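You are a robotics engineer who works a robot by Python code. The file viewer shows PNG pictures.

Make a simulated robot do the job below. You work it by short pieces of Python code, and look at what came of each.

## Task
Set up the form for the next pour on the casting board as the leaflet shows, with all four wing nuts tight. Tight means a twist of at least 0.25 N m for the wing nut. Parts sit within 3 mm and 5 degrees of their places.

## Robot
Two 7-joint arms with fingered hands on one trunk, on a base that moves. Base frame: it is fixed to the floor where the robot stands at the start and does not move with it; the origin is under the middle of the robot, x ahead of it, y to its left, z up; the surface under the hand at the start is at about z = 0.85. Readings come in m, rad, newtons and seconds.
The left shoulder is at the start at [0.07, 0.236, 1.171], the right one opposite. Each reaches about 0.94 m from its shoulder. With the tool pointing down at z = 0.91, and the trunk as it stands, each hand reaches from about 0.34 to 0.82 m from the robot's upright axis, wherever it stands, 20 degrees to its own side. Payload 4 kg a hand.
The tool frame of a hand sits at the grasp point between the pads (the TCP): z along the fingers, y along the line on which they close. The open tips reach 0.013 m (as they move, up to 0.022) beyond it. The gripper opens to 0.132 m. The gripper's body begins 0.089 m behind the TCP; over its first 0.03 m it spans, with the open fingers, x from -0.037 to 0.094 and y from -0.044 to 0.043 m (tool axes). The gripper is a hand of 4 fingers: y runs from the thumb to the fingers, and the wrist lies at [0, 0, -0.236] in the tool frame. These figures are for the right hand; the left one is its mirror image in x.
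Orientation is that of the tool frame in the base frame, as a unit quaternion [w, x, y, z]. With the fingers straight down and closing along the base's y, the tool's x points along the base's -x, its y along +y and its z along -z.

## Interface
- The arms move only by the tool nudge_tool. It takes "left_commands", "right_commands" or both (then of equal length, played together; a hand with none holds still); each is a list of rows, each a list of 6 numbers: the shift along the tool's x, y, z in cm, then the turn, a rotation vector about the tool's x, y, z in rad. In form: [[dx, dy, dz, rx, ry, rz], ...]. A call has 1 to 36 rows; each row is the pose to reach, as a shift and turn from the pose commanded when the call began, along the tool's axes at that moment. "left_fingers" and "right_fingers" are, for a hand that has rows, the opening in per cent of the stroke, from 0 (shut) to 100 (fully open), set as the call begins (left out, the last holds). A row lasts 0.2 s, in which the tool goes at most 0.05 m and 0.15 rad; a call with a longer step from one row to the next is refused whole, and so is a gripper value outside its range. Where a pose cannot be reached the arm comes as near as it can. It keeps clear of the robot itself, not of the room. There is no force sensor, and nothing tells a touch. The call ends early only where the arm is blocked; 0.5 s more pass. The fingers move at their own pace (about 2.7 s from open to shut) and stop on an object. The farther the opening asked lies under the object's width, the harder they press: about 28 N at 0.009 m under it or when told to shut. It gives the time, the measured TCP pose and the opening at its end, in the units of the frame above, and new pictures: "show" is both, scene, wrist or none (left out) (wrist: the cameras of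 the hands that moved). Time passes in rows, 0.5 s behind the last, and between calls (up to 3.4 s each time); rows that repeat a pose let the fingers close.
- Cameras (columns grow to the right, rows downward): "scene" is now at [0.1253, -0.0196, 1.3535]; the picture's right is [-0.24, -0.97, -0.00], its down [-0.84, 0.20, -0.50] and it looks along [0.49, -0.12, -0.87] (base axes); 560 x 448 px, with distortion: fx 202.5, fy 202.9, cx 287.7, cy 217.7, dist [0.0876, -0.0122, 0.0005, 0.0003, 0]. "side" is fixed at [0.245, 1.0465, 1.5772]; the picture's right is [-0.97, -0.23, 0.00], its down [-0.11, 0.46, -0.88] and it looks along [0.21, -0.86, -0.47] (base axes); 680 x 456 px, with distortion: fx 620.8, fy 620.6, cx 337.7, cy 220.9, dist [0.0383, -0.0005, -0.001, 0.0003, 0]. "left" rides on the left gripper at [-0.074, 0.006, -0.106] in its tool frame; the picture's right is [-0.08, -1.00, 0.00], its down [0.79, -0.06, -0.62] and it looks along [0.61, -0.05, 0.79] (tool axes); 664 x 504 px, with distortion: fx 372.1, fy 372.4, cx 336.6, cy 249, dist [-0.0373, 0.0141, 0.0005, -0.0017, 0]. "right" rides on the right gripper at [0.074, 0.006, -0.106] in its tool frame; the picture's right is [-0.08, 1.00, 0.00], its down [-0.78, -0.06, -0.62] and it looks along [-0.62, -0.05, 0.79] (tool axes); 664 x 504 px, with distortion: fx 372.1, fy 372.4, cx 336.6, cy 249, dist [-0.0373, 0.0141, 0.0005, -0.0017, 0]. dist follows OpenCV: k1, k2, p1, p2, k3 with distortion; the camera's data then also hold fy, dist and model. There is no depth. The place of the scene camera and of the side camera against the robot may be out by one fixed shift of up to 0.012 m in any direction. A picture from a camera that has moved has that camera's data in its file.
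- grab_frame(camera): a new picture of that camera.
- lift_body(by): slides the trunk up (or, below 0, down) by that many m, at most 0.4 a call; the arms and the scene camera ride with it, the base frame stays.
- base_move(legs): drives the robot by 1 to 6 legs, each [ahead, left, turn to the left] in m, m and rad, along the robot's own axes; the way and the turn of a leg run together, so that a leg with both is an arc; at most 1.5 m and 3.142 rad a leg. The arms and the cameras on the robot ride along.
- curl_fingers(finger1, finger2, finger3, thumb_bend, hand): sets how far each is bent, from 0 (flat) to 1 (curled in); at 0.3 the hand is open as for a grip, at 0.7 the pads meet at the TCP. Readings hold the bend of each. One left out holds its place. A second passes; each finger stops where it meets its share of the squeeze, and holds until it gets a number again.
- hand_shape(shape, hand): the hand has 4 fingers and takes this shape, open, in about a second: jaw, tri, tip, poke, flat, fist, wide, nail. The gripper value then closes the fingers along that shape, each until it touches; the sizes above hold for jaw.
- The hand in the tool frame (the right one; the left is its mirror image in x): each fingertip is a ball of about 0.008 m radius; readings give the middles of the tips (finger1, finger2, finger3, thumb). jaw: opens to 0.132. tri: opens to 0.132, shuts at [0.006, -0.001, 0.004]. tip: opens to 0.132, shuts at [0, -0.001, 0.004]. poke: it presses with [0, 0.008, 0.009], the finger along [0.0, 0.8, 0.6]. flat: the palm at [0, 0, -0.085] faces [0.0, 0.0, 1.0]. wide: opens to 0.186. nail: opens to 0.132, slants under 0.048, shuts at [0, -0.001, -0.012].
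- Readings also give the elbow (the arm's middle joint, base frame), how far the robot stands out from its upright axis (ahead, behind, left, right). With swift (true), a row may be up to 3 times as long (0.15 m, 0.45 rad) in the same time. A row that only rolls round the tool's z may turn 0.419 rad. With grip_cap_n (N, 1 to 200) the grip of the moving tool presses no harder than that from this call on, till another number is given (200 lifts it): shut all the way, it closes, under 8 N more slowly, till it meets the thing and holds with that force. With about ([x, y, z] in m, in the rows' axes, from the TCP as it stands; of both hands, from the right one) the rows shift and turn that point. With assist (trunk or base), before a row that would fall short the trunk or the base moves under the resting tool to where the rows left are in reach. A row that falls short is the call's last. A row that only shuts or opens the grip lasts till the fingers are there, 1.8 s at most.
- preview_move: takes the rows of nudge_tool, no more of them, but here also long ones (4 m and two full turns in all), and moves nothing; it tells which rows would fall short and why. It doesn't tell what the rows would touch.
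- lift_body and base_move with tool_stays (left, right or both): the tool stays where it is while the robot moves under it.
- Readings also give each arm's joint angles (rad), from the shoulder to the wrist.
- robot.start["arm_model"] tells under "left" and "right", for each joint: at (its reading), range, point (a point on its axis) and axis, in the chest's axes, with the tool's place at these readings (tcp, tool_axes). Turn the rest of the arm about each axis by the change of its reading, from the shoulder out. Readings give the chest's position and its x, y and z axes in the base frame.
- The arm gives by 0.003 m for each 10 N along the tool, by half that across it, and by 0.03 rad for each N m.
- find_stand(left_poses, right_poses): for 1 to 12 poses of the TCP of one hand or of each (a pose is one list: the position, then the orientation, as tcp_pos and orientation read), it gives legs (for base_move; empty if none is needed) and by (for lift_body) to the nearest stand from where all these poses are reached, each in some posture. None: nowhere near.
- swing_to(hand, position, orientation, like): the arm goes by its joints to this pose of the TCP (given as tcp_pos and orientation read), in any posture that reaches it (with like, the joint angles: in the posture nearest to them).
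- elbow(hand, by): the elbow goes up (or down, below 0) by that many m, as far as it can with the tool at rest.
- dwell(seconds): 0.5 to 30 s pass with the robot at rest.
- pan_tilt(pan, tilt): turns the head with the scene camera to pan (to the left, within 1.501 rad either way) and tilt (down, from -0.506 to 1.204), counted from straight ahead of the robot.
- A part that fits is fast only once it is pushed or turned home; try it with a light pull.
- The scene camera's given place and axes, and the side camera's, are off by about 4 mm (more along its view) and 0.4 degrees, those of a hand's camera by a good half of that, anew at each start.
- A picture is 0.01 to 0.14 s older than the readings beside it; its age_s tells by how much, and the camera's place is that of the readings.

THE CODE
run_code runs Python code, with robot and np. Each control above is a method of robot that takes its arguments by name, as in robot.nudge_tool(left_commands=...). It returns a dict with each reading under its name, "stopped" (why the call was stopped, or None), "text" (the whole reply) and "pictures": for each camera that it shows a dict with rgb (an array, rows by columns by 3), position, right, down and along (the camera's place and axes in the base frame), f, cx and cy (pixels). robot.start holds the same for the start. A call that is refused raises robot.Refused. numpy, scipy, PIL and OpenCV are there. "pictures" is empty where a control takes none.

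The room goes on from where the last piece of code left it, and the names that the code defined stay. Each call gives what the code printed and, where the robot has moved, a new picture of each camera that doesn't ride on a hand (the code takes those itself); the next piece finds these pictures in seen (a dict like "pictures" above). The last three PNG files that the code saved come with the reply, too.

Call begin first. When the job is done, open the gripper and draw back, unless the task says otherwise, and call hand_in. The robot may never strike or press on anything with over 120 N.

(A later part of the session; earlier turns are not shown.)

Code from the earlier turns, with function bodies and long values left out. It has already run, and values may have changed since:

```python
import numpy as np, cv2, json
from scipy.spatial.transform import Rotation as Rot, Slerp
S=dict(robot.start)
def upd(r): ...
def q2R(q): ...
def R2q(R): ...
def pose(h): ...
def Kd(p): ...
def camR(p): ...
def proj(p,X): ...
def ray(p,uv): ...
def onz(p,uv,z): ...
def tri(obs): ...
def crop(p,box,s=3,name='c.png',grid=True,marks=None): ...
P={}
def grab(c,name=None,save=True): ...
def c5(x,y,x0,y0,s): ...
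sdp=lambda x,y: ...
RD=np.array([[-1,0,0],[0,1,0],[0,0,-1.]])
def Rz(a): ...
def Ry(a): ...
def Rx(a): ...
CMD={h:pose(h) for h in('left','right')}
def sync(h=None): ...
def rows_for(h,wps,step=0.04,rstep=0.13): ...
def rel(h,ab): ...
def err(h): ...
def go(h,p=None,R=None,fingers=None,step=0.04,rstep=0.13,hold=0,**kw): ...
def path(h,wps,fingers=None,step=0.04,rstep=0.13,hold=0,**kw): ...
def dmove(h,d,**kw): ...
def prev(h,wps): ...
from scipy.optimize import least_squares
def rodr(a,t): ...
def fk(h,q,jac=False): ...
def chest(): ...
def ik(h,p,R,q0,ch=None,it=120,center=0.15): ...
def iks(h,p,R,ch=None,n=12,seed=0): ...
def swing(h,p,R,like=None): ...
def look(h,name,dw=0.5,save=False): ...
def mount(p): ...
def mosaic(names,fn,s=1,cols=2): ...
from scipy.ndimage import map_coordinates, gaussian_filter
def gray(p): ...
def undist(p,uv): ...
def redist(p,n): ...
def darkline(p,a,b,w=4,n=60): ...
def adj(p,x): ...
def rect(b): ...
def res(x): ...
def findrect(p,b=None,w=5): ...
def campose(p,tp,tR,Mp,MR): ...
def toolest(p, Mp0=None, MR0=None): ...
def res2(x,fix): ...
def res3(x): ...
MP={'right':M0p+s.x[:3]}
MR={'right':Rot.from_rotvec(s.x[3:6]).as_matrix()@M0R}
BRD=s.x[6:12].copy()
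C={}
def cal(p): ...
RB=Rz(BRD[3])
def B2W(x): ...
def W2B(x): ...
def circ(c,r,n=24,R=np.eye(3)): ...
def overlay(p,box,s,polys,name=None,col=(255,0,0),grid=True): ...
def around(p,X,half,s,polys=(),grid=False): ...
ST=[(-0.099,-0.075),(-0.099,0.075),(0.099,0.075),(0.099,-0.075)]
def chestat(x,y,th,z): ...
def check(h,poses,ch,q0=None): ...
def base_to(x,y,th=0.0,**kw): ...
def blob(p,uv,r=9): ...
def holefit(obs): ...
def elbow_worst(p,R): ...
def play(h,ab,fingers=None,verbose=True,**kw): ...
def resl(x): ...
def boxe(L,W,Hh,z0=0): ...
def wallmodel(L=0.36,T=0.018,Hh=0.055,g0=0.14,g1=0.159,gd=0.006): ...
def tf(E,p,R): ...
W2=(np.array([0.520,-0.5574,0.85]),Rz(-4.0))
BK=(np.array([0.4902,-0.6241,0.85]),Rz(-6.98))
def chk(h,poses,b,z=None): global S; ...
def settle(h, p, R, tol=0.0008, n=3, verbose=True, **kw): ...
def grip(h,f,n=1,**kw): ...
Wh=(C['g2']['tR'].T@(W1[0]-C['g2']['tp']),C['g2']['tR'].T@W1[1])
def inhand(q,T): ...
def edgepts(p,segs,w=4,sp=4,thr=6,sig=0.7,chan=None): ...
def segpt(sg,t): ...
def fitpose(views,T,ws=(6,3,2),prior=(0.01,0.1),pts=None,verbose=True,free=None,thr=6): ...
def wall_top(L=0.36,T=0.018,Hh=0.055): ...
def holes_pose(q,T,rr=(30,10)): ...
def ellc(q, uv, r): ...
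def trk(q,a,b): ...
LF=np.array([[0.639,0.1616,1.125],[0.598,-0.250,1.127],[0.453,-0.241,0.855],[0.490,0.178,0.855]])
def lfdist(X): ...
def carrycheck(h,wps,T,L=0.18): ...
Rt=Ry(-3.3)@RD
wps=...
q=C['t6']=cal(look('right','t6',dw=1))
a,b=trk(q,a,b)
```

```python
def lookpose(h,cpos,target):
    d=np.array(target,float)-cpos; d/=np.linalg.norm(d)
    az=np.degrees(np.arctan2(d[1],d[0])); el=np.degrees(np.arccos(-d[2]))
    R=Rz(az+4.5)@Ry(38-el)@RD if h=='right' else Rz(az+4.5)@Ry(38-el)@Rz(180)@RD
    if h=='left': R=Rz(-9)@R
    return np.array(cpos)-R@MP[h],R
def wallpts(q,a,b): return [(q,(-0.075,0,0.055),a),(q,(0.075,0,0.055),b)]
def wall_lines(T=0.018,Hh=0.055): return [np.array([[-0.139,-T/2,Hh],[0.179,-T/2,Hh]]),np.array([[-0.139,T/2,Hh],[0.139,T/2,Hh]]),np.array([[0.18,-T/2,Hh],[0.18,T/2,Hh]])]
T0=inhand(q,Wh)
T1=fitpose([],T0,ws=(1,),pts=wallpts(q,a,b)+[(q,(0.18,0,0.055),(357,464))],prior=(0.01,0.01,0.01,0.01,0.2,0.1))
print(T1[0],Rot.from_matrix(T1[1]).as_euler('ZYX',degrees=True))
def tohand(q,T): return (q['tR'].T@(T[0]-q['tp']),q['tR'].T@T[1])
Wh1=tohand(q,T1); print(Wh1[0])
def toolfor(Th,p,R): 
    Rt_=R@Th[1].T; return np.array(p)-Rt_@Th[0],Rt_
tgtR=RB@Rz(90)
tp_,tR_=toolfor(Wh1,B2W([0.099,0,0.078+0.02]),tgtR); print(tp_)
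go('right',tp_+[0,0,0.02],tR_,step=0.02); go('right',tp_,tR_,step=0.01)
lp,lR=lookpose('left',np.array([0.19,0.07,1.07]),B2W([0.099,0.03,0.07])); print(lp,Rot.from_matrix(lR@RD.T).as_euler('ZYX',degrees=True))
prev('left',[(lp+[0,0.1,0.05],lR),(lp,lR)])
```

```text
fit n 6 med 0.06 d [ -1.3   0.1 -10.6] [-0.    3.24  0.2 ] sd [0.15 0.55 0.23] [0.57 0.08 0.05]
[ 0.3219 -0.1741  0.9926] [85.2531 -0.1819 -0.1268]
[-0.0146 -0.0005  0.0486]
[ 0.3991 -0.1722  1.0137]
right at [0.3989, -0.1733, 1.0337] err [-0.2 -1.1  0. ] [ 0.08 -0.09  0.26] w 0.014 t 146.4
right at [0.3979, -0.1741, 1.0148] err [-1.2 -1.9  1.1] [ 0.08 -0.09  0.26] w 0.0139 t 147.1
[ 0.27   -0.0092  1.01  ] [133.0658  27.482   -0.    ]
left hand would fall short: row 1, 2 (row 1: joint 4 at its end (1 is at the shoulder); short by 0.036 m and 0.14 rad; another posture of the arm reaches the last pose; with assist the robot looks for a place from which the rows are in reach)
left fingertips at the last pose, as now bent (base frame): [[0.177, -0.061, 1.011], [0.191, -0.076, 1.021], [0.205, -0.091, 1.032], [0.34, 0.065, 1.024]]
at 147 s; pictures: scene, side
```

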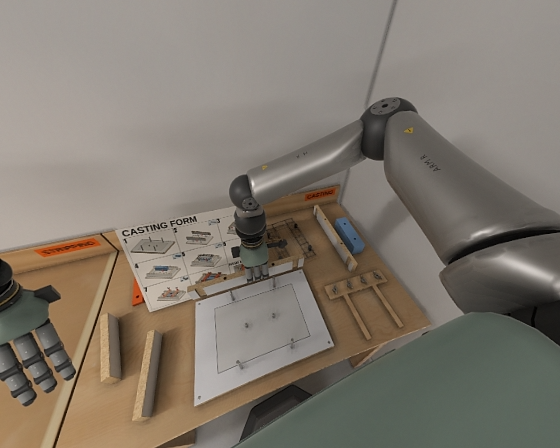

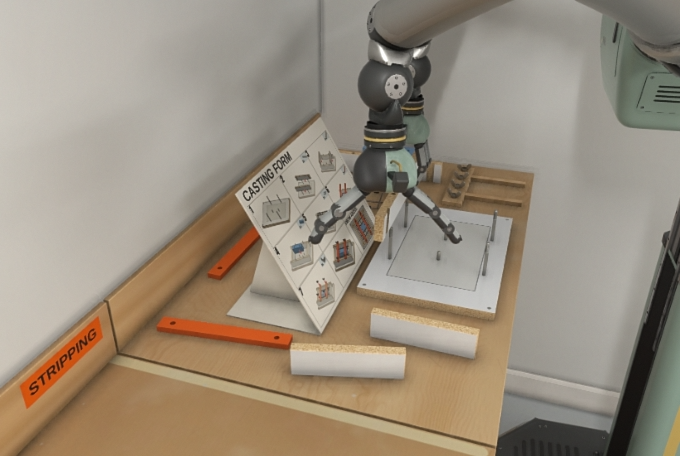

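```python
for cp in [(0.30,0.17,1.06),(0.26,0.14,1.08),(0.28,0.15,1.04),(0.33,0.20,1.04),(0.25,0.10,1.10)]:
    lp,lR=lookpose('left',np.array(cp),B2W([0.099,0.04,0.05])); o=check('left',[(lp,lR)],chest())[0]
    print(cp,lp,Rot.from_matrix(lR@RD.T).as_euler('ZYX',degrees=True),None if o is None else (o[0].round(2),round(o[2],2)))
print(S['left_joint angles'])
```

```text
(0.3, 0.17, 1.06) [0.3343 0.0634 0.999 ] [105.6108  26.9504   0.    ] (array([ 1.16,  1.16, -1.53,  2.18, -0.93, -0.16, -0.42]), np.float64(0.34))
(0.26, 0.14, 1.08) [0.3094 0.0444 1.0116] [115.0033  23.0908   0.    ] (array([ 1.23,  1.1 , -1.59,  2.32, -1.01, -0.33, -0.07]), np.float64(0.19))
(0.28, 0.15, 1.04) [0.3244 0.0445 0.9838] [110.6333  29.3976  -0.    ] (array([ 1.05,  1.16, -1.51,  2.21, -0.83, -0.26, -0.38]), np.float64(0.3))
(0.33, 0.2, 1.04) [0.3521 0.0857 0.9878] [98.7889 31.3652 -0.    ] (array([ 1.11,  1.19, -1.51,  2.04, -0.87,  0.02, -0.68]), np.float64(0.48))
(0.25, 0.1, 1.1) [0.3057 0.0163 1.0215] [121.1559  17.5182   0.    ] (array([ 1.44,  0.89, -1.75,  2.34, -1.13, -0.37,  0.32]), np.float64(0.17))
[2.227, 0.878, -2.459, 2.025, -1.255, 0.171, -0.239]
at 147 s; pictures: none, as the robot has not moved
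```

```python
lp,lR=lookpose('left',np.array([0.26,0.18,1.06]),B2W([0.099,0.04,0.05]))
go('left',lp,lR,step=0.03)
ql=C['o1']=cal(look('left','o1',dw=1)); q=C['t7']=cal(look('right','t7')); a,b=trk(q,a,b)
def boardmodel():
    E=[rect(BRD)[[0,1,2,3,0]][i:i+2] for i in range(4)]
    for x,y in ST: E+=[circ(B2W([x,y,0]),0.004),circ(B2W([x,y,0.078]),0.0033)]
    return E
T1=inhand(q,Wh1)
overlay(ql,(150,20,560,400),3,boardmodel()+tf(wallmodel(),*T1),'a.png')
overlay(q,(0,0,664,504),2,boardmodel(),'b.png')
```

```text
left at [0.307, 0.0769, 0.9984] err [ 1.1  1.  -3.9] [ 0.06  0.02 -0.13] w 0.1855 t 149.4
tcp z 1.0146 [308.4  54.1] [21.  22.6] [347.  386.8] [9.4 4.6] 0.0139
at 151 s; pictures: scene, side, a.png, b.png
```

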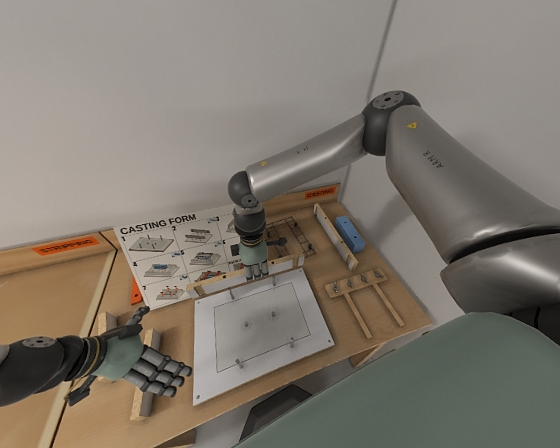

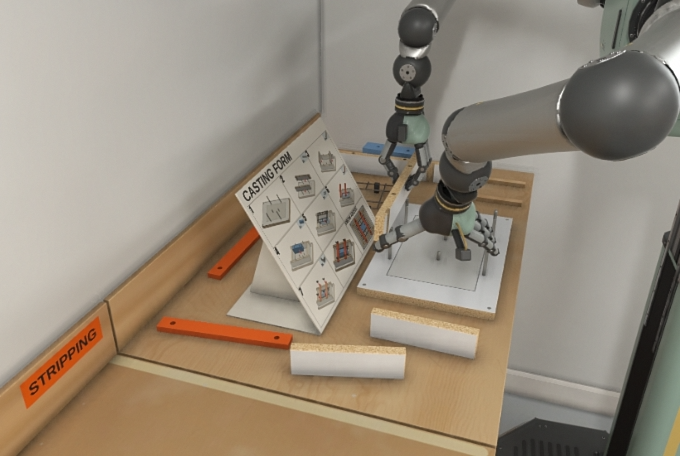

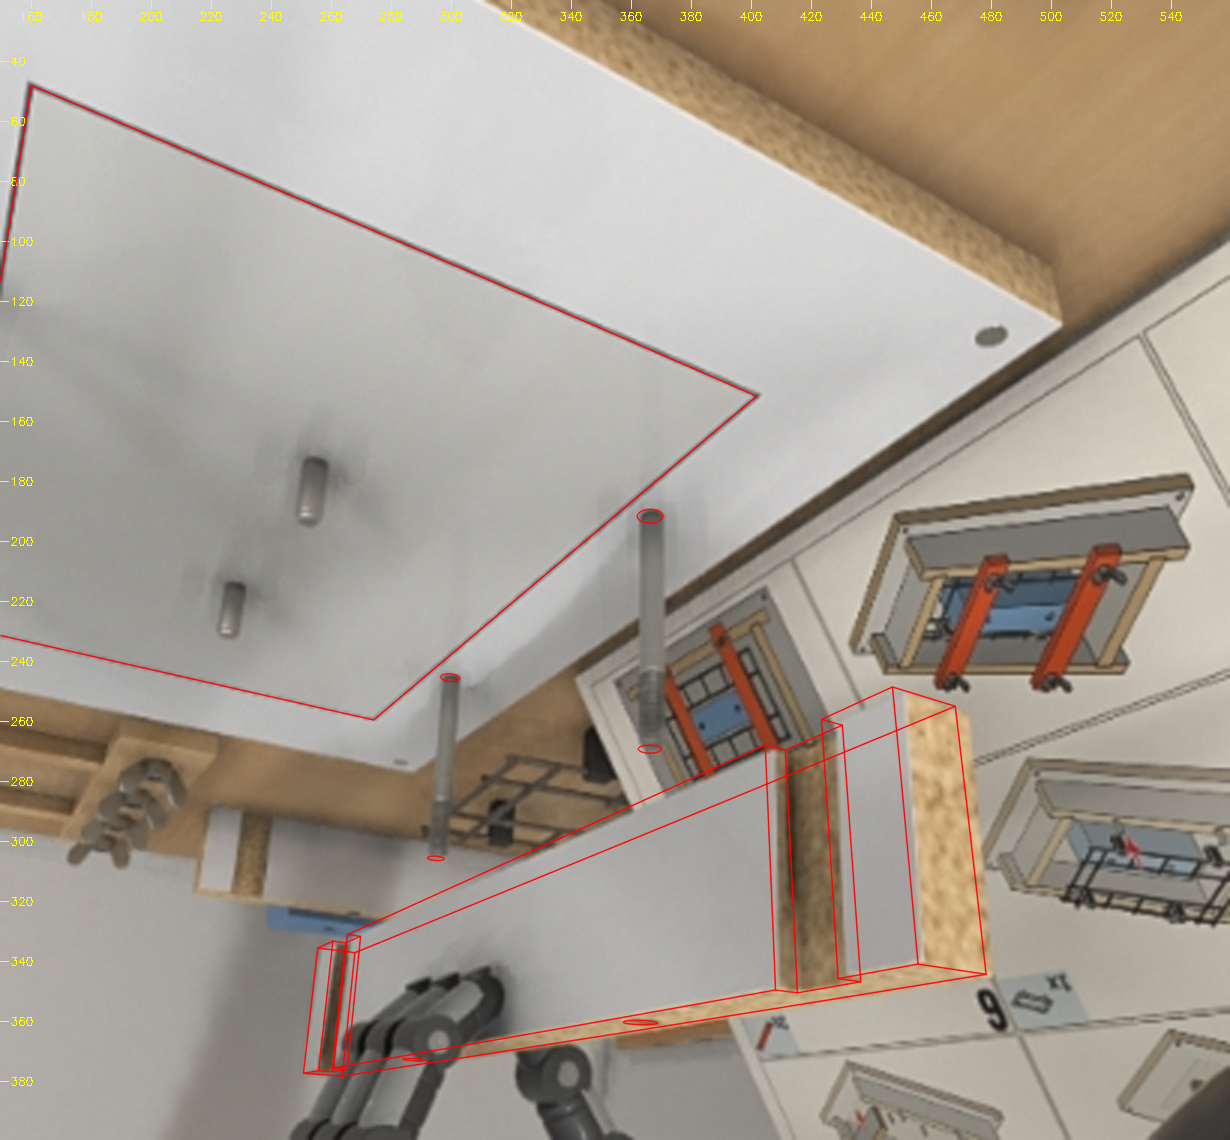

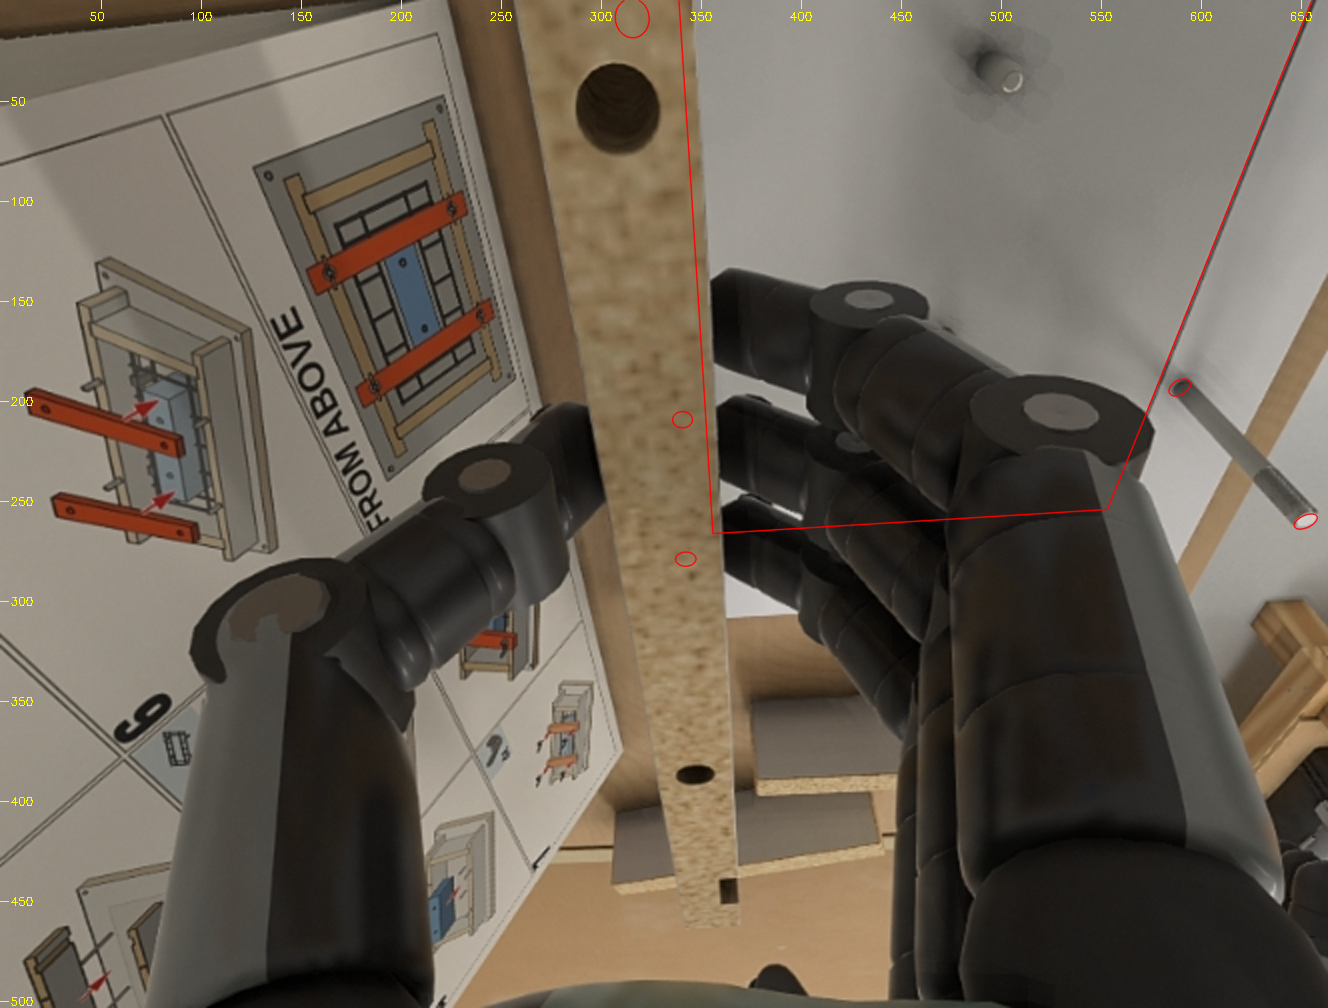

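```python
def refine_outline(q,lines=(0,1,2,3),verbose=True):
    """correct camera pose with the dark printed outline"""
    X=rect(BRD); g=gray(q); D=[]
    for i in lines:
        A,B=X[i],X[(i+1)%4]; ts=np.linspace(0.03,0.97,60); Xs=A+(B-A)*ts[:,None]; uv=proj(q,Xs); d=np.gradient(uv,axis=0); d/=np.linalg.norm(d,axis=1,keepdims=True)
        ss=np.arange(-5,5.01,0.25)
        for x,dd,XX in zip(uv,d,Xs):
            if not(7<x[0]<656 and 7<x[1]<496): continue
            nn=np.array([-dd[1],dd[0]])
            pr=np.mean([map_coordinates(g,((x+k*dd+ss[:,None]*nn)[:,::-1]).T,order=3,prefilter=False) for k in(-1,0,1)],0)
            j=np.argmin(pr)
            if j<8 or j>len(ss)-9: continue
            seg=pr[j-8:j+9]; wv=np.clip(np.linspace(seg[0],seg[-1],17)-seg,0,None)
            if wv.max()<15 or min(seg[0],seg[-1])<90 or abs(seg[0]-seg[-1])>35: continue
            D.append((XX,x+nn*(wv*ss[j-8:j+9]).sum()/wv.sum(),nn))
    if len(D)<10: print('no outline'); return q
    XX,uv,nn=map(np.array,zip(*D))
    s=least_squares(lambda y:np.r_[((proj(adj(q,y),XX)-uv)*nn).sum(1)/0.5,y[:3]/0.0007,y[3:]/0.0015],np.zeros(6),loss='soft_l1',x_scale=1e-3)
    if verbose: print('outline n',len(D),(s.x[:3]*1000).round(2),np.degrees(s.x[3:]).round(2),np.median(np.abs(s.fun[:-6])*0.5).round(2))
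    return adj(q,s.x)
def vis_wall(cam,T):
    # visible, well-contrasted edges of the long wall for a camera beside one end
    c=T[1].T@(cam['position']-T[0]); sx=np.sign(c[0]); sy=np.sign(c[1]); Hh=0.055; b=0.009; E=[]
    E+=[[[-0.139,sy*b,0],[0.139,sy*b,0]],[[sx*0.03,sy*b,Hh],[sx*0.139,sy*b,Hh]],[[sx*0.03,-sy*b,Hh],[sx*0.178,-sy*b,Hh]]]
    E+=[[[sx*0.18,sy*b,0.002],[sx*0.18,sy*b,Hh-0.002]],[[sx*0.18,-sy*b,0.002],[sx*0.18,-sy*b,Hh-0.002]],[[sx*0.18,-b,0],[sx*0.18,b,0]]]
    if sy>0: E+=[[[x,b,0.002],[x,b,Hh-0.002]] for x in(sx*0.14,sx*0.159,-sx*0.14)]
    return [np.array(e,float) for e in E]
def report(T,tp,tR,holes):
    e=RB.T@(T[0]-tp); er=RB.T@Rot.from_matrix(T[1]@tR.T).as_rotvec()
    print(' centre err (board axes) mm',(e*1000).round(2),'rot',np.degrees(er).round(2),' holes',[(RB.T@(T[0]+T[1]@h-tp-tR@np.array(h))*1000).round(2).tolist() for h in holes])
HW=[(-0.075,0,0),(0.075,0,0)]
qlr=refine_outline(ql); qr=refine_outline(q,lines=(0,))
T2=fitpose([(qlr,vis_wall(qlr,T1)),(qr,wall_lines()[:1])],T1,pts=wallpts(qr,a,b))
report(T2,B2W([0.099,0,0.098]),tgtR,HW)
overlay(qlr,(230,230,500,400),4,boardmodel()+tf(vis_wall(qlr,T2),*T2),'a.png')
```

```text
outline n 205 [-0.14 -0.43  0.33] [ 0.09  0.   -0.03] 0.05
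outline n 31 [-0.32 -0.12  0.18] [0.01 0.02 0.02] 0.03
fit n 264 med 0.25 d [-0.4 -3.   0.5] [-2.33  0.19 -0.18] sd [0.1  0.15 0.11] [0.16 0.06 0.03]
 centre err (board axes) mm [ 1.51 -2.05  1.35] rot [-0.27 -2.27 -0.03]  holes [[1.47, -2.05, 1.7], [1.55, -2.05, 1.0]]
at 151 s; pictures: a.png
```

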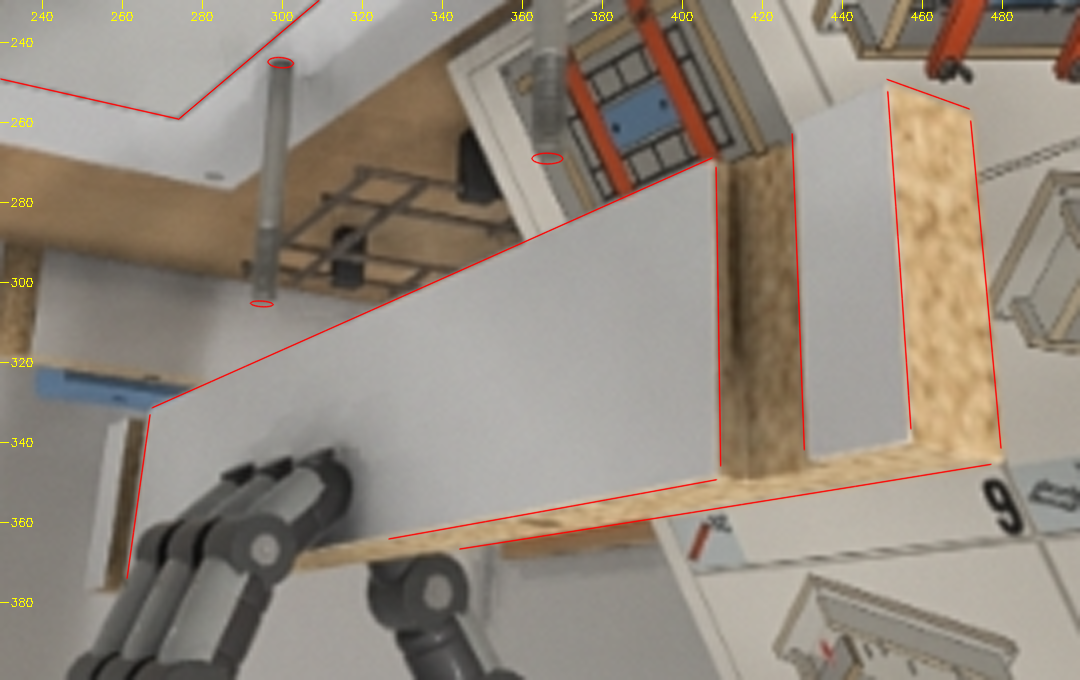

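```python
def servo(h,T,tp,tR,gain=1.0,**kw):
    dR=Rot.from_rotvec(gain*Rot.from_matrix(tR@T[1].T).as_rotvec()).as_matrix()
    pc,Rc=CMD[h]; kw.setdefault('step',0.008); kw.setdefault('verbose',False)
    return go(h,T[0]+gain*(tp-T[0])+dR@(pc-T[0]),dR@Rc,**kw)
def meas_wall(show=None,lines=(0,)):
    global a,b,Wh1,ql,q,qlr,qr
    ql=cal(look('left','o',dw=0.7)); q=cal(look('right','t')); a,_=ellc(q,a,(21,22)); b,_=ellc(q,b,(10,5))
    qlr=refine_outline(ql,verbose=False); qr=refine_outline(q,lines=lines,verbose=False)
    T=inhand(qr if 0 else q,Wh1)
    T=fitpose([(qlr,vis_wall(qlr,T)),(qr,wall_lines()[:1])],T,pts=wallpts(qr,a,b),ws=(5,3,2))
    Wh1=tohand(q,T); print(' px',a.round(1),b.round(1),'err',err('right'))
    if show: overlay(qlr,show,3,boardmodel()+tf(vis_wall(qlr,T),*T),'a.png')
    return T
Wh1=tohand(q,T2)
tg=B2W([0.099,0,0.083]); servo('right',T2,tg,tgtR)
for i in range(3):
    T2=meas_wall((200,150,520,400)); report(T2,tg,tgtR,HW)
    e=max(np.linalg.norm((T2[0]+T2[1]@h-tg-tgtR@np.array(h))[:2]) for h in HW)
    if e<0.0004 or i==2: break
    servo('right',T2,tg,tgtR,gain=0.9)
```

```text
fit n 235 med 0.21 d [-0.8  0.8  0.5] [ 0.44  0.3  -0.12] sd [0.14 0.17 0.11] [0.18 0.06 0.03]
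 px [308.4  54.1] [347.  386.9] err (array([-1.9, -1.4,  1.8]), array([ 0.04, -0.08,  0.13]))
 centre err (board axes) mm [-0.25 -0.44  0.87] rot [-0.22  0.36 -0.15]  holes [[-0.44, -0.44, 1.17], [-0.06, -0.44, 0.58]]
fit n 245 med 0.25 d [ 0.6  0.1 -0.2] [-0.15 -0.16  0.01] sd [0.09 0.13 0.09] [0.15 0.06 0.03]
 px [308.4  54.1] [347.  386.9] err (array([-0.1, -3.4,  1. ]), array([-0.13,  0.27, -0.  ]))
 centre err (board axes) mm [ 0.95 -0.62 -0.83] rot [-0.15  0.19 -0.16]  holes [[0.74, -0.62, -0.63], [1.16, -0.62, -1.03]]
fit n 235 med 0.25 d [-0.2 -0.2 -0.2] [ 0.23 -0.12 -0.06] sd [0.15 0.18 0.12] [0.19 0.07 0.03]
 px [308.6  54.1] [346.8 386.8] err (array([-0.1, -1.4, -0.5]), array([-0.27, -0.04, -0.  ]))
 centre err (board axes) mm [ 0.68  0.15 -1.59] rot [ 0.07 -0.13 -0.16]  holes [[0.48, 0.16, -1.69], [0.89, 0.15, -1.49]]
at 157 s; pictures: scene, side, a.png
```

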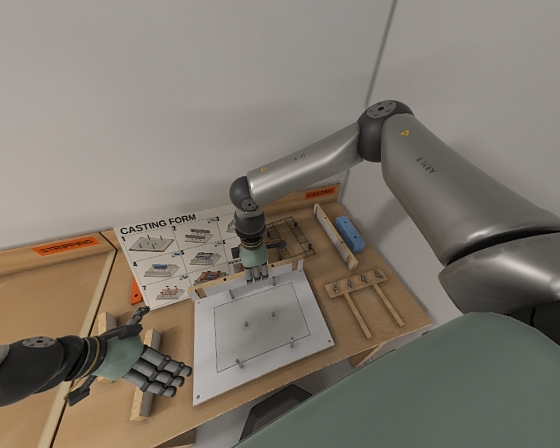

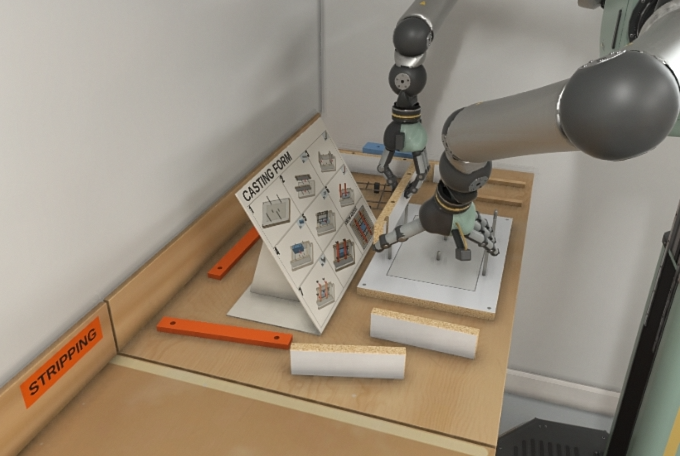

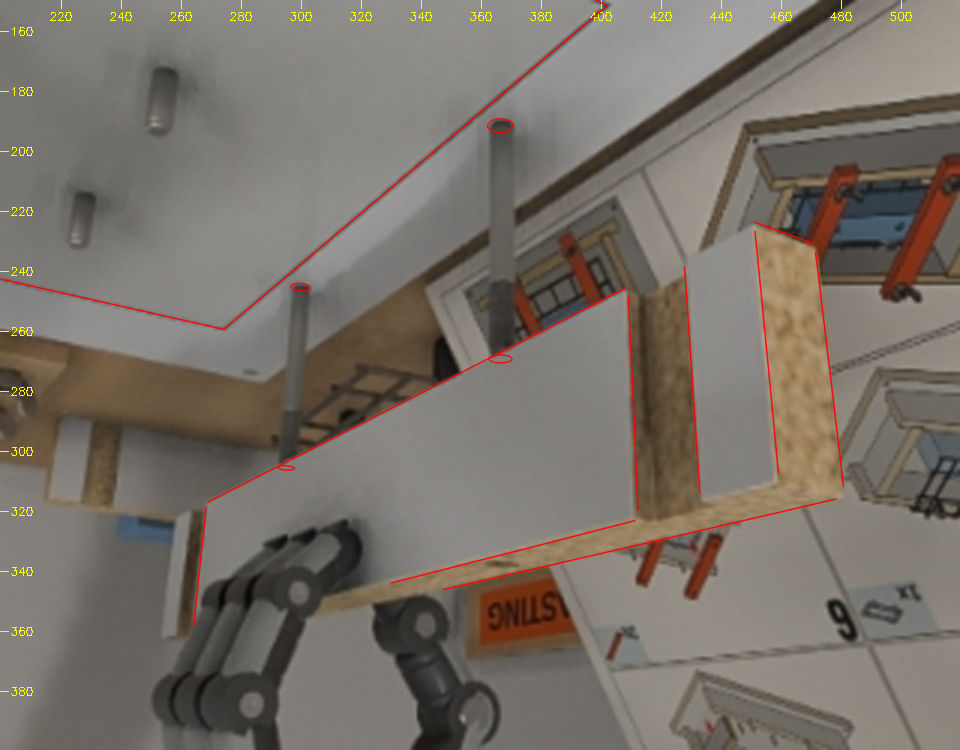

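```python
dmove('right',RB@[-0.0005,0,-0.003],verbose=False)
for i in range(3):
    dmove('right',[0,0,-0.003],verbose=False)
    T2=meas_wall((200,150,520,400)); report(T2,B2W([0.099,0,0.0]),tgtR,HW)
```

```text
fit n 243 med 0.27 d [-0.1 -0.4 -0.3] [ 0.07  0.1  -0.04] sd [0.13 0.16 0.12] [0.17 0.07 0.03]
 px [308.7  54.1] [346.9 386.8] err (array([-0. , -2.4,  0.3]), array([-0.27, -0.04, -0.  ]))
 centre err (board axes) mm [ 0.42 -0.97 75.82] rot [ 0.01 -0.   -0.19]  holes [[0.17, -0.97, 75.81], [0.68, -0.97, 75.83]]
fit n 235 med 0.23 d [ 0.5 -1.   1.5] [-1.51 -0.2  -0.08] sd [0.17 0.19 0.13] [0.19 0.06 0.03]
 px [308.7  54.1] [346.7 386.8] err (array([-1.4, -2.8, -0.3]), array([-0.27, -0.04, -0.  ]))
 centre err (board axes) mm [ 0.34 -0.19 73.35] rot [ 0.15 -1.57 -0.24]  holes [[0.03, -0.19, 73.14], [0.65, -0.19, 73.56]]
fit n 233 med 0.22 d [-0.4  0.6 -0.5] [1.15 0.16 0.08] sd [0.11 0.14 0.11] [0.15 0.07 0.03]
 px [308.7  54.1] [346.8 386.8] err (array([-0.4, -1.6,  0.7]), array([-0.27, -0.04, -0.  ]))
 centre err (board axes) mm [ 0.29  0.58 70.73] rot [ 0.04 -0.25 -0.2 ]  holes [[0.02, 0.58, 70.67], [0.55, 0.58, 70.79]]
at 163 s; pictures: scene, side, a.png
```

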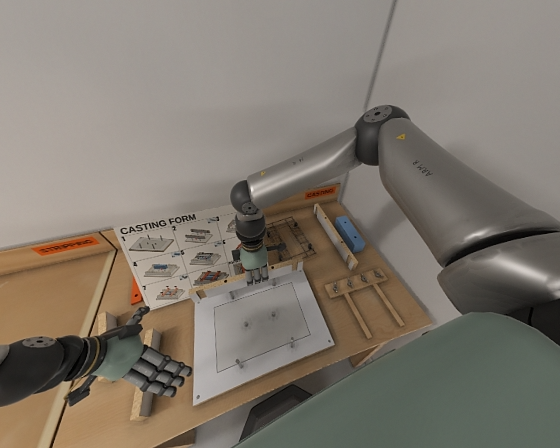

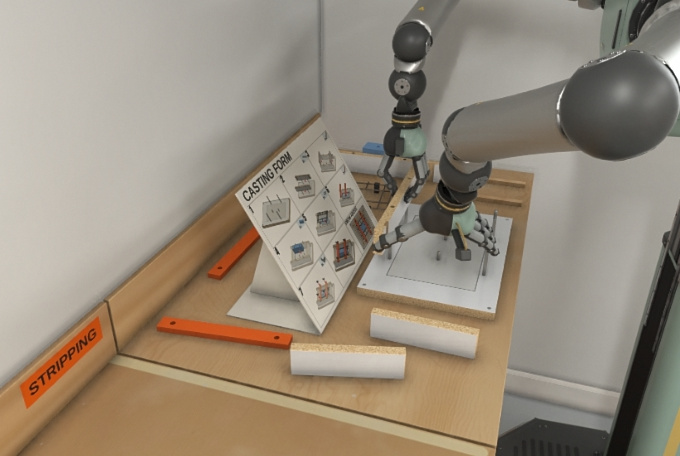

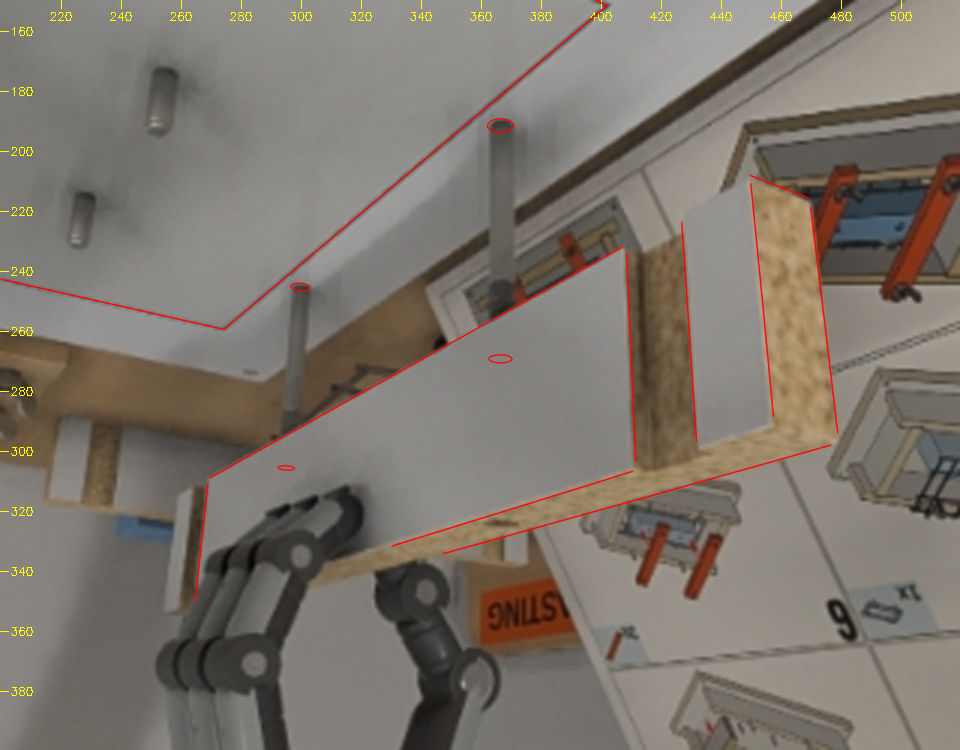

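```python
def lower(h,total,inc=0.012,lim=0.004,step=0.004):
    e0=err(h)[0][2]; done=0
    while done<total-1e-6:
        d=min(inc,total-done); dmove(h,[0,0,-d],step=step,verbose=False); done+=d
        e=err(h); print('  down',round(done*1000,1),'z',S[h+'_tcp_pos'][2],e)
        if e[0][2]-e0>lim*1000: print('  resistance'); return False
    return True
ok=lower('right',0.066)
ql=cal(look('left','o')); q=cal(look('right','t'))
FW=(B2W([0.099,0,0]),tgtR)
overlay(ql,(200,80,520,330),3,tf(wallmodel(),*FW),'a.png'); crop(q,(180,0,500,504),2,'b.png')
```

```text
down 12.0 z 0.9733 (array([ 0.2, -2.3,  0.1]), array([-0.11, -0.04, -0.17]))
  down 24.0 z 0.9615 (array([ 0.7, -3.8,  0.3]), array([-0.12, -0.2 , -0.17]))
  down 36.0 z 0.9484 (array([-0.2, -3.4, -0.8]), array([-0.35,  0.05, -0.08]))
  down 48.0 z 0.938 (array([ 1. , -2.6,  0.8]), array([-0.11, -0.04, -0.17]))
  down 60.0 z 0.9264 (array([ 0.1, -4. ,  1.2]), array([-0.2 , -0.12, -0.01]))
  down 66.0 z 0.9192 (array([-1., -3.,  0.]), array([-0.28, -0.03, -0.17]))
at 169 s; pictures: scene, side, a.png, b.png
```

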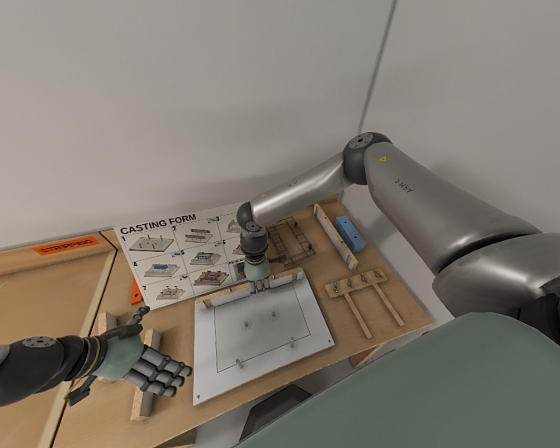

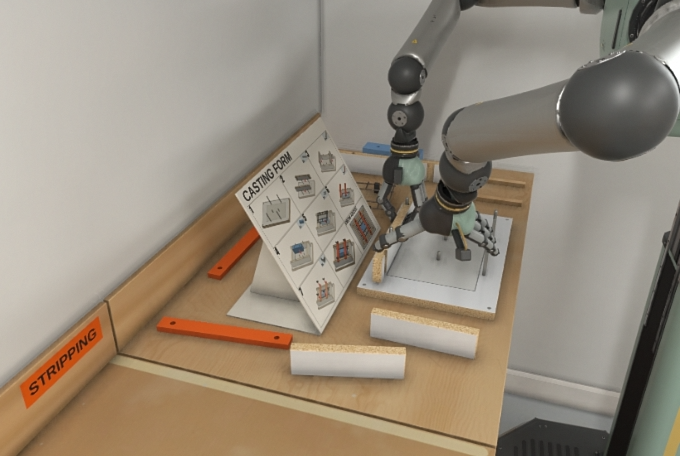

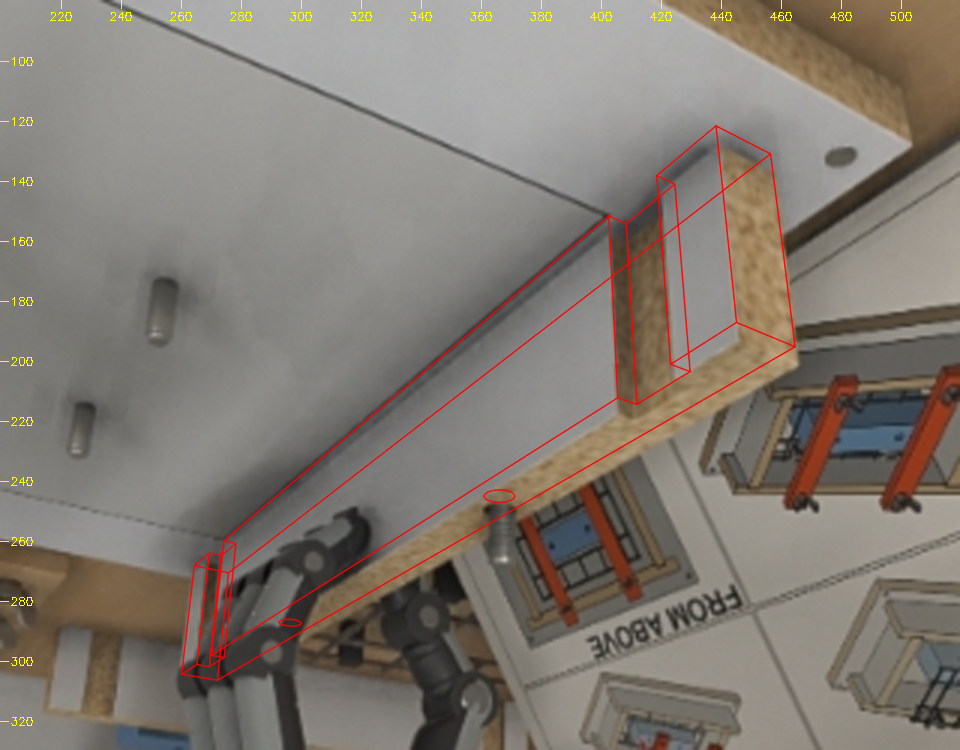

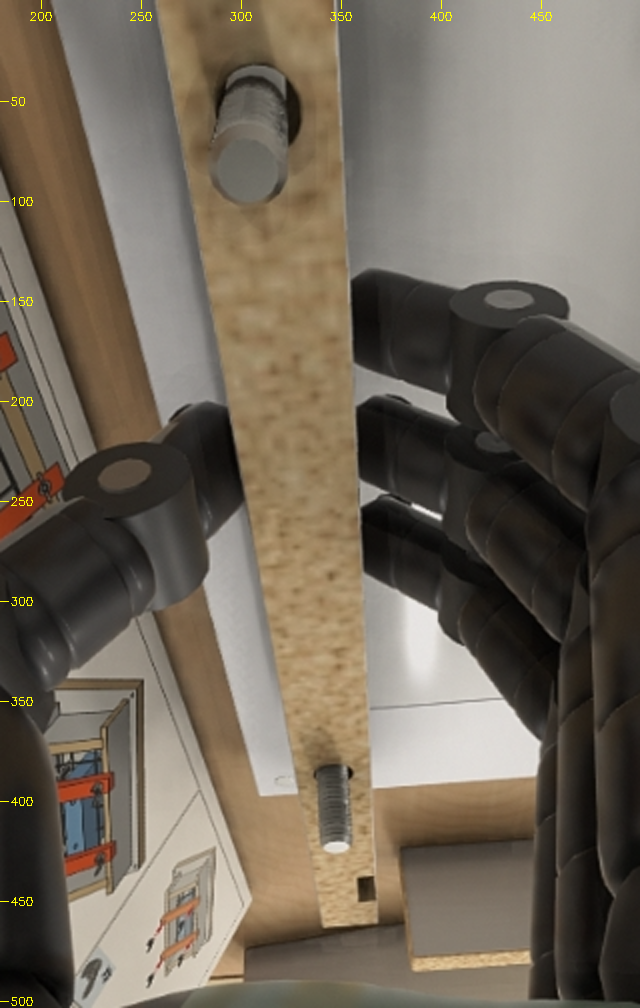

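```python
lower('right',0.006,inc=0.003)
grip('right',30,n=4)
dmove('right',[0,0,0.09],step=0.02)
ql=cal(look('left','o')); qlr=refine_outline(ql,lines=(0,1,3))
T=fitpose([(qlr,vis_wall(qlr,FW))],FW); report(T,*FW,HW)
overlay(qlr,(200,80,520,330),3,tf(wallmodel(),*FW),'a.png')
poses=[((0.52,-0.5574,0.885),Rz(176)@RD),((0.505,-0.556,0.885),Rz(176)@RD),((0.52,-0.5574,1.03),Rz(176)@RD),((0.45,-0.42,1.04),Rz(176)@RD)]
chk('right',poses,S['robot x, y, heading'])
```

```text
down 3.0 z 0.9166 (array([ 0.5, -3.7,  0.4]), array([-0.2 , -0.12, -0.17]))
  down 6.0 z 0.9138 (array([ 0.7, -2.7,  0.6]), array([-0.2 , -0.12, -0.17]))
grip None 0.0415 [0.58, 0.58, 0.58, 0.57] [[22.3, 28.4, 5.0], [-0.6, 28.1, 4.7], [-24.0, 27.4, 4.7], [0.1, -30.2, 2.4]] (array([-0.2, -3.7,  1. ]), array([-0.2 , -0.12, -0.17]))
right at [0.3973, -0.1714, 1.0049] err [-0.9 -1.8  1.7] [-0.2  -0.28 -0.17] w 0.0415 t 173.6
outline n 135 [ 0.02  0.05 -0.04] [ 0.04 -0.01 -0.06] 0.05
fit n 150 med 0.24 d [3.2 5.3 4.2] [ 1.28  0.41 -0.72] sd [0.54 0.34 0.41] [0.22 0.09 0.09]
 centre err (board axes) mm [-5.28  3.21  4.21] rot [-0.41  1.28 -0.72]  holes [[-6.22, 3.22, 4.76], [-4.34, 3.2, 3.66]]
[-0.0856, -0.1145, -0.0] [(0.3, 0.9, -2.7), (0.31, 1.0, -2.7), (0.27, 1.2, -2.7), (0.22, 1.7, -2.2)] [-0.52, -0.54, -0.59, -0.6]
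at 174 s; pictures: scene, side, a.png
```

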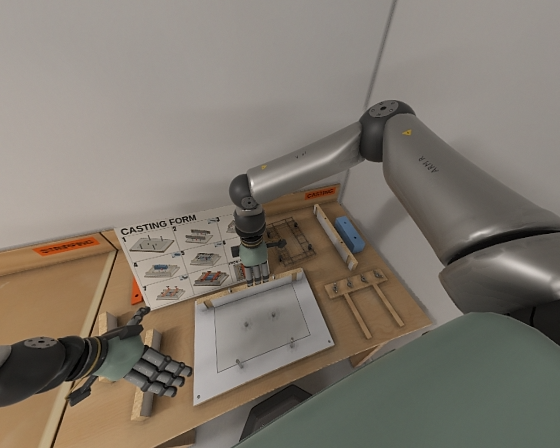

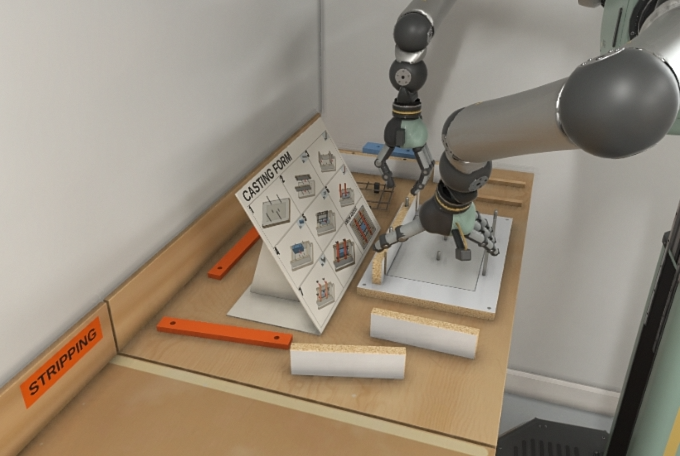

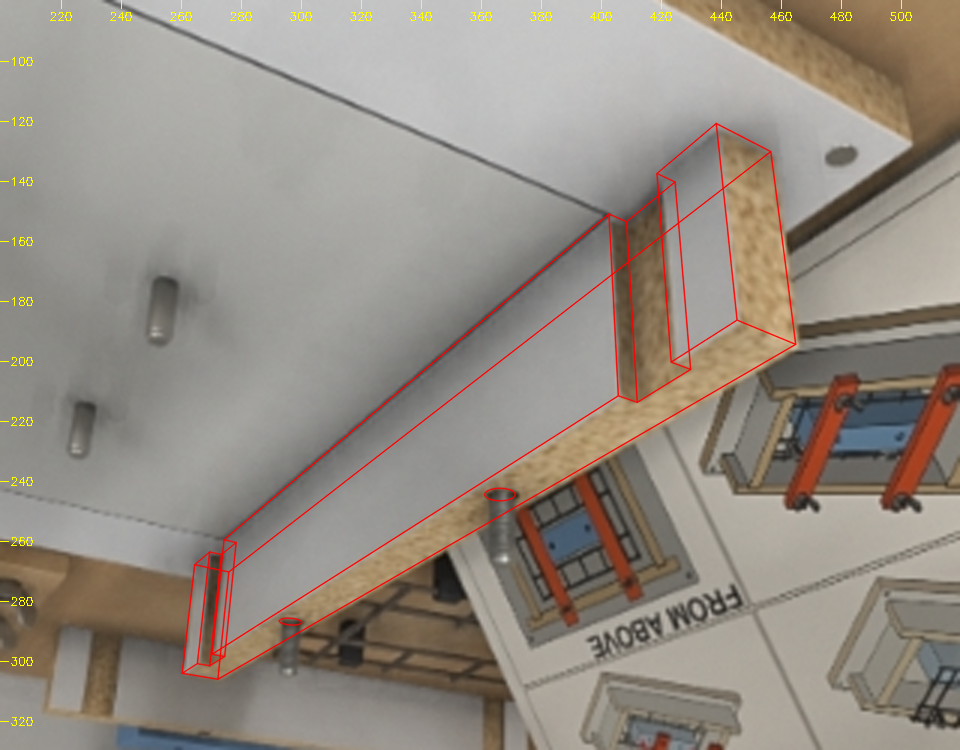

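```python
def toolcam(h,p):
    q=dict(p); q['position']=MP[h].copy(); q['right'],q['down'],q['along']=MR[h]; return q
TC=toolcam('right',P['g1'])
def onx(cam,uv,x):
    v=ray(cam,uv); t=(x-cam['position'][0])/v[:,0]; return cam['position']+v*t[:,None]
print('open45 f1 DIP,edge',onx(TC,[(492,149),(523,152),(461,149)],0.032)*1000)
print('open45 f1 PIP,edge',onx(TC,[(589,213),(640,228)],0.033)*1000)
print('open45 th DIP,edge',onx(TC,[(200,241),(169,250)],0.009)*1000)
print('open45 th PIP,edge',onx(TC,[(98,317),(54,340)],0.010)*1000)
print('shut14 f1 DIP,edge',onx(TC,[(434,149),(464,152)],0.032)*1000)
print('shut14 f1 PIP,edge',onx(TC,[(530,204),(577,215)],0.033)*1000)
print('shut14 th DIP,edge',onx(TC,[(242,236),(211,245)],0.009)*1000)
print('shut14 th PIP,edge',onx(TC,[(138,304),(95,325)],0.010)*1000)
print('tip',proj(TC,[[0.0224,0.0301,0.0051],[0.0005,-0.0336,0.0031]]))
print('open132 f1 DIP,PIP',onx(TC,[(597,151),(634,220)],0.032)*1000)
```

```text
Traceback (most recent call last):
  File "code43", line 4, in <module>
    TC=toolcam('right',P['g1'])
                       ~^^^^^^
KeyError: 'g1'
at 174 s; pictures: none, as the robot has not moved
```

```python
TC=toolcam('right',C['g1'])
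def onx(cam,uv,x):
    v=ray(cam,uv); t=(x-cam['position'][0])/v[:,0]; return cam['position']+v*t[:,None]
np.set_printoptions(precision=4,suppress=True,linewidth=160)
f=lambda u,x:(onx(TC,u,x)*1000).round(1).tolist()
print('open45 f1 DIP,edge',f([(492,149),(523,152),(461,149)],0.032))
print('open45 f1 PIP,edge',f([(589,213),(640,228)],0.033))
print('open45 th DIP,edge',f([(200,241),(169,250)],0.009))
print('open45 th PIP,edge',f([(98,317),(54,340)],0.010))
print('shut14 f1 DIP,edge',f([(434,149),(464,152)],0.032))
print('shut14 f1 PIP,edge',f([(530,204),(577,215)],0.033))
print('shut14 th DIP,edge',f([(242,236),(211,245)],0.009))
print('shut14 th PIP,edge',f([(138,304),(95,325)],0.010))
print('tip',proj(TC,[[0.0224,0.0301,0.0051],[0.0005,-0.0336,0.0031]]))
print('open132 f1 DIP,PIP',f([(597,151),(634,220)],0.032))
```

```text
open45 f1 DIP,edge [[32.0, 44.5, -12.4], [32.0, 51.4, -15.3], [32.0, 36.8, -11.1]]
open45 f1 PIP,edge [[33.0, 51.8, -45.4], [33.0, 57.9, -50.9]]
open45 th DIP,edge [[9.0, -39.8, -13.1], [9.0, -48.3, -16.7]]
open45 th PIP,edge [[10.0, -56.1, -43.5], [10.0, -63.4, -50.1]]
shut14 f1 DIP,edge [[32.0, 30.0, -10.0], [32.0, 37.1, -13.1]]
shut14 f1 PIP,edge [[33.0, 42.5, -41.1], [33.0, 49.4, -45.8]]
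shut14 th DIP,edge [[9.0, -26.9, -11.8], [9.0, -35.6, -15.5]]
shut14 th PIP,edge [[10.0, -47.5, -39.8], [10.0, -55.5, -46.1]]
tip [[422.0847 158.446 ]
 [237.5844 231.5884]]
open132 f1 DIP,PIP [[32.0, 68.9, -17.4], [32.0, 59.6, -47.1]]
at 174 s; pictures: none, as the robot has not moved
```

```python
gR=W2[1]@Rz(180)@RD; gp=W2[0]+W2[1]@[0.015,0.001,0.038]
wps=[((0.41,-0.25,1.06),Rz(100)@RD),((0.45,-0.42,1.04),Rz(176)@RD),(gp+[0,0,0.10],gR),(gp+[0,0,0.05],gR)]
prev('right',wps)
path('right',wps,fingers=22)
q=settle('right',gp+[0,0,0.05],gR,tol=0.001); C['h1']=q
print(S['right_fingertips'],S['right_gripper_width'],S['right_joint angles'],S['right_elbow'])
overlay(q,(0,0,664,504),2,tf(wallmodel(),*W2)+tf(boxe(0.17,0.05,0.055),*BK),'a.png')
```

```text
every row is in reach
right fingertips at the last pose, as now bent (base frame): [[0.556, -0.59, 0.933], [0.533, -0.589, 0.933], [0.51, -0.587, 0.933], [0.537, -0.531, 0.935]]
right at [0.536, -0.5609, 0.9382] err [ 1.  -3.5  0.2] [ 0.    0.11 -0.01] w 0.0288 t 179.4
 settle [-1.2  3.4 -0.9] [-0.01 -0.04  0.11]
 settle [-1.3  0.5  0.7] [ 0.07 -0.08  0.08]
 settle [ 0.3 -0.3 -1.4] [ 0.01 -0.03  0.09]
 settle [0.9 0.8 0. ] [ 0.02 -0.08  0.15]
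[[0.0231, 0.0226, 0.0051], [-0.0002, 0.0214, 0.0064], [-0.0228, 0.0235, 0.0051], [-0.0001, -0.0241, 0.004]] 0.0288 [1.607, 0.682, -2.278, 1.009, -0.977, 0.367, -2.642] [0.271, -0.5506, 1.3838]
at 183 s; pictures: scene, side, a.png
```

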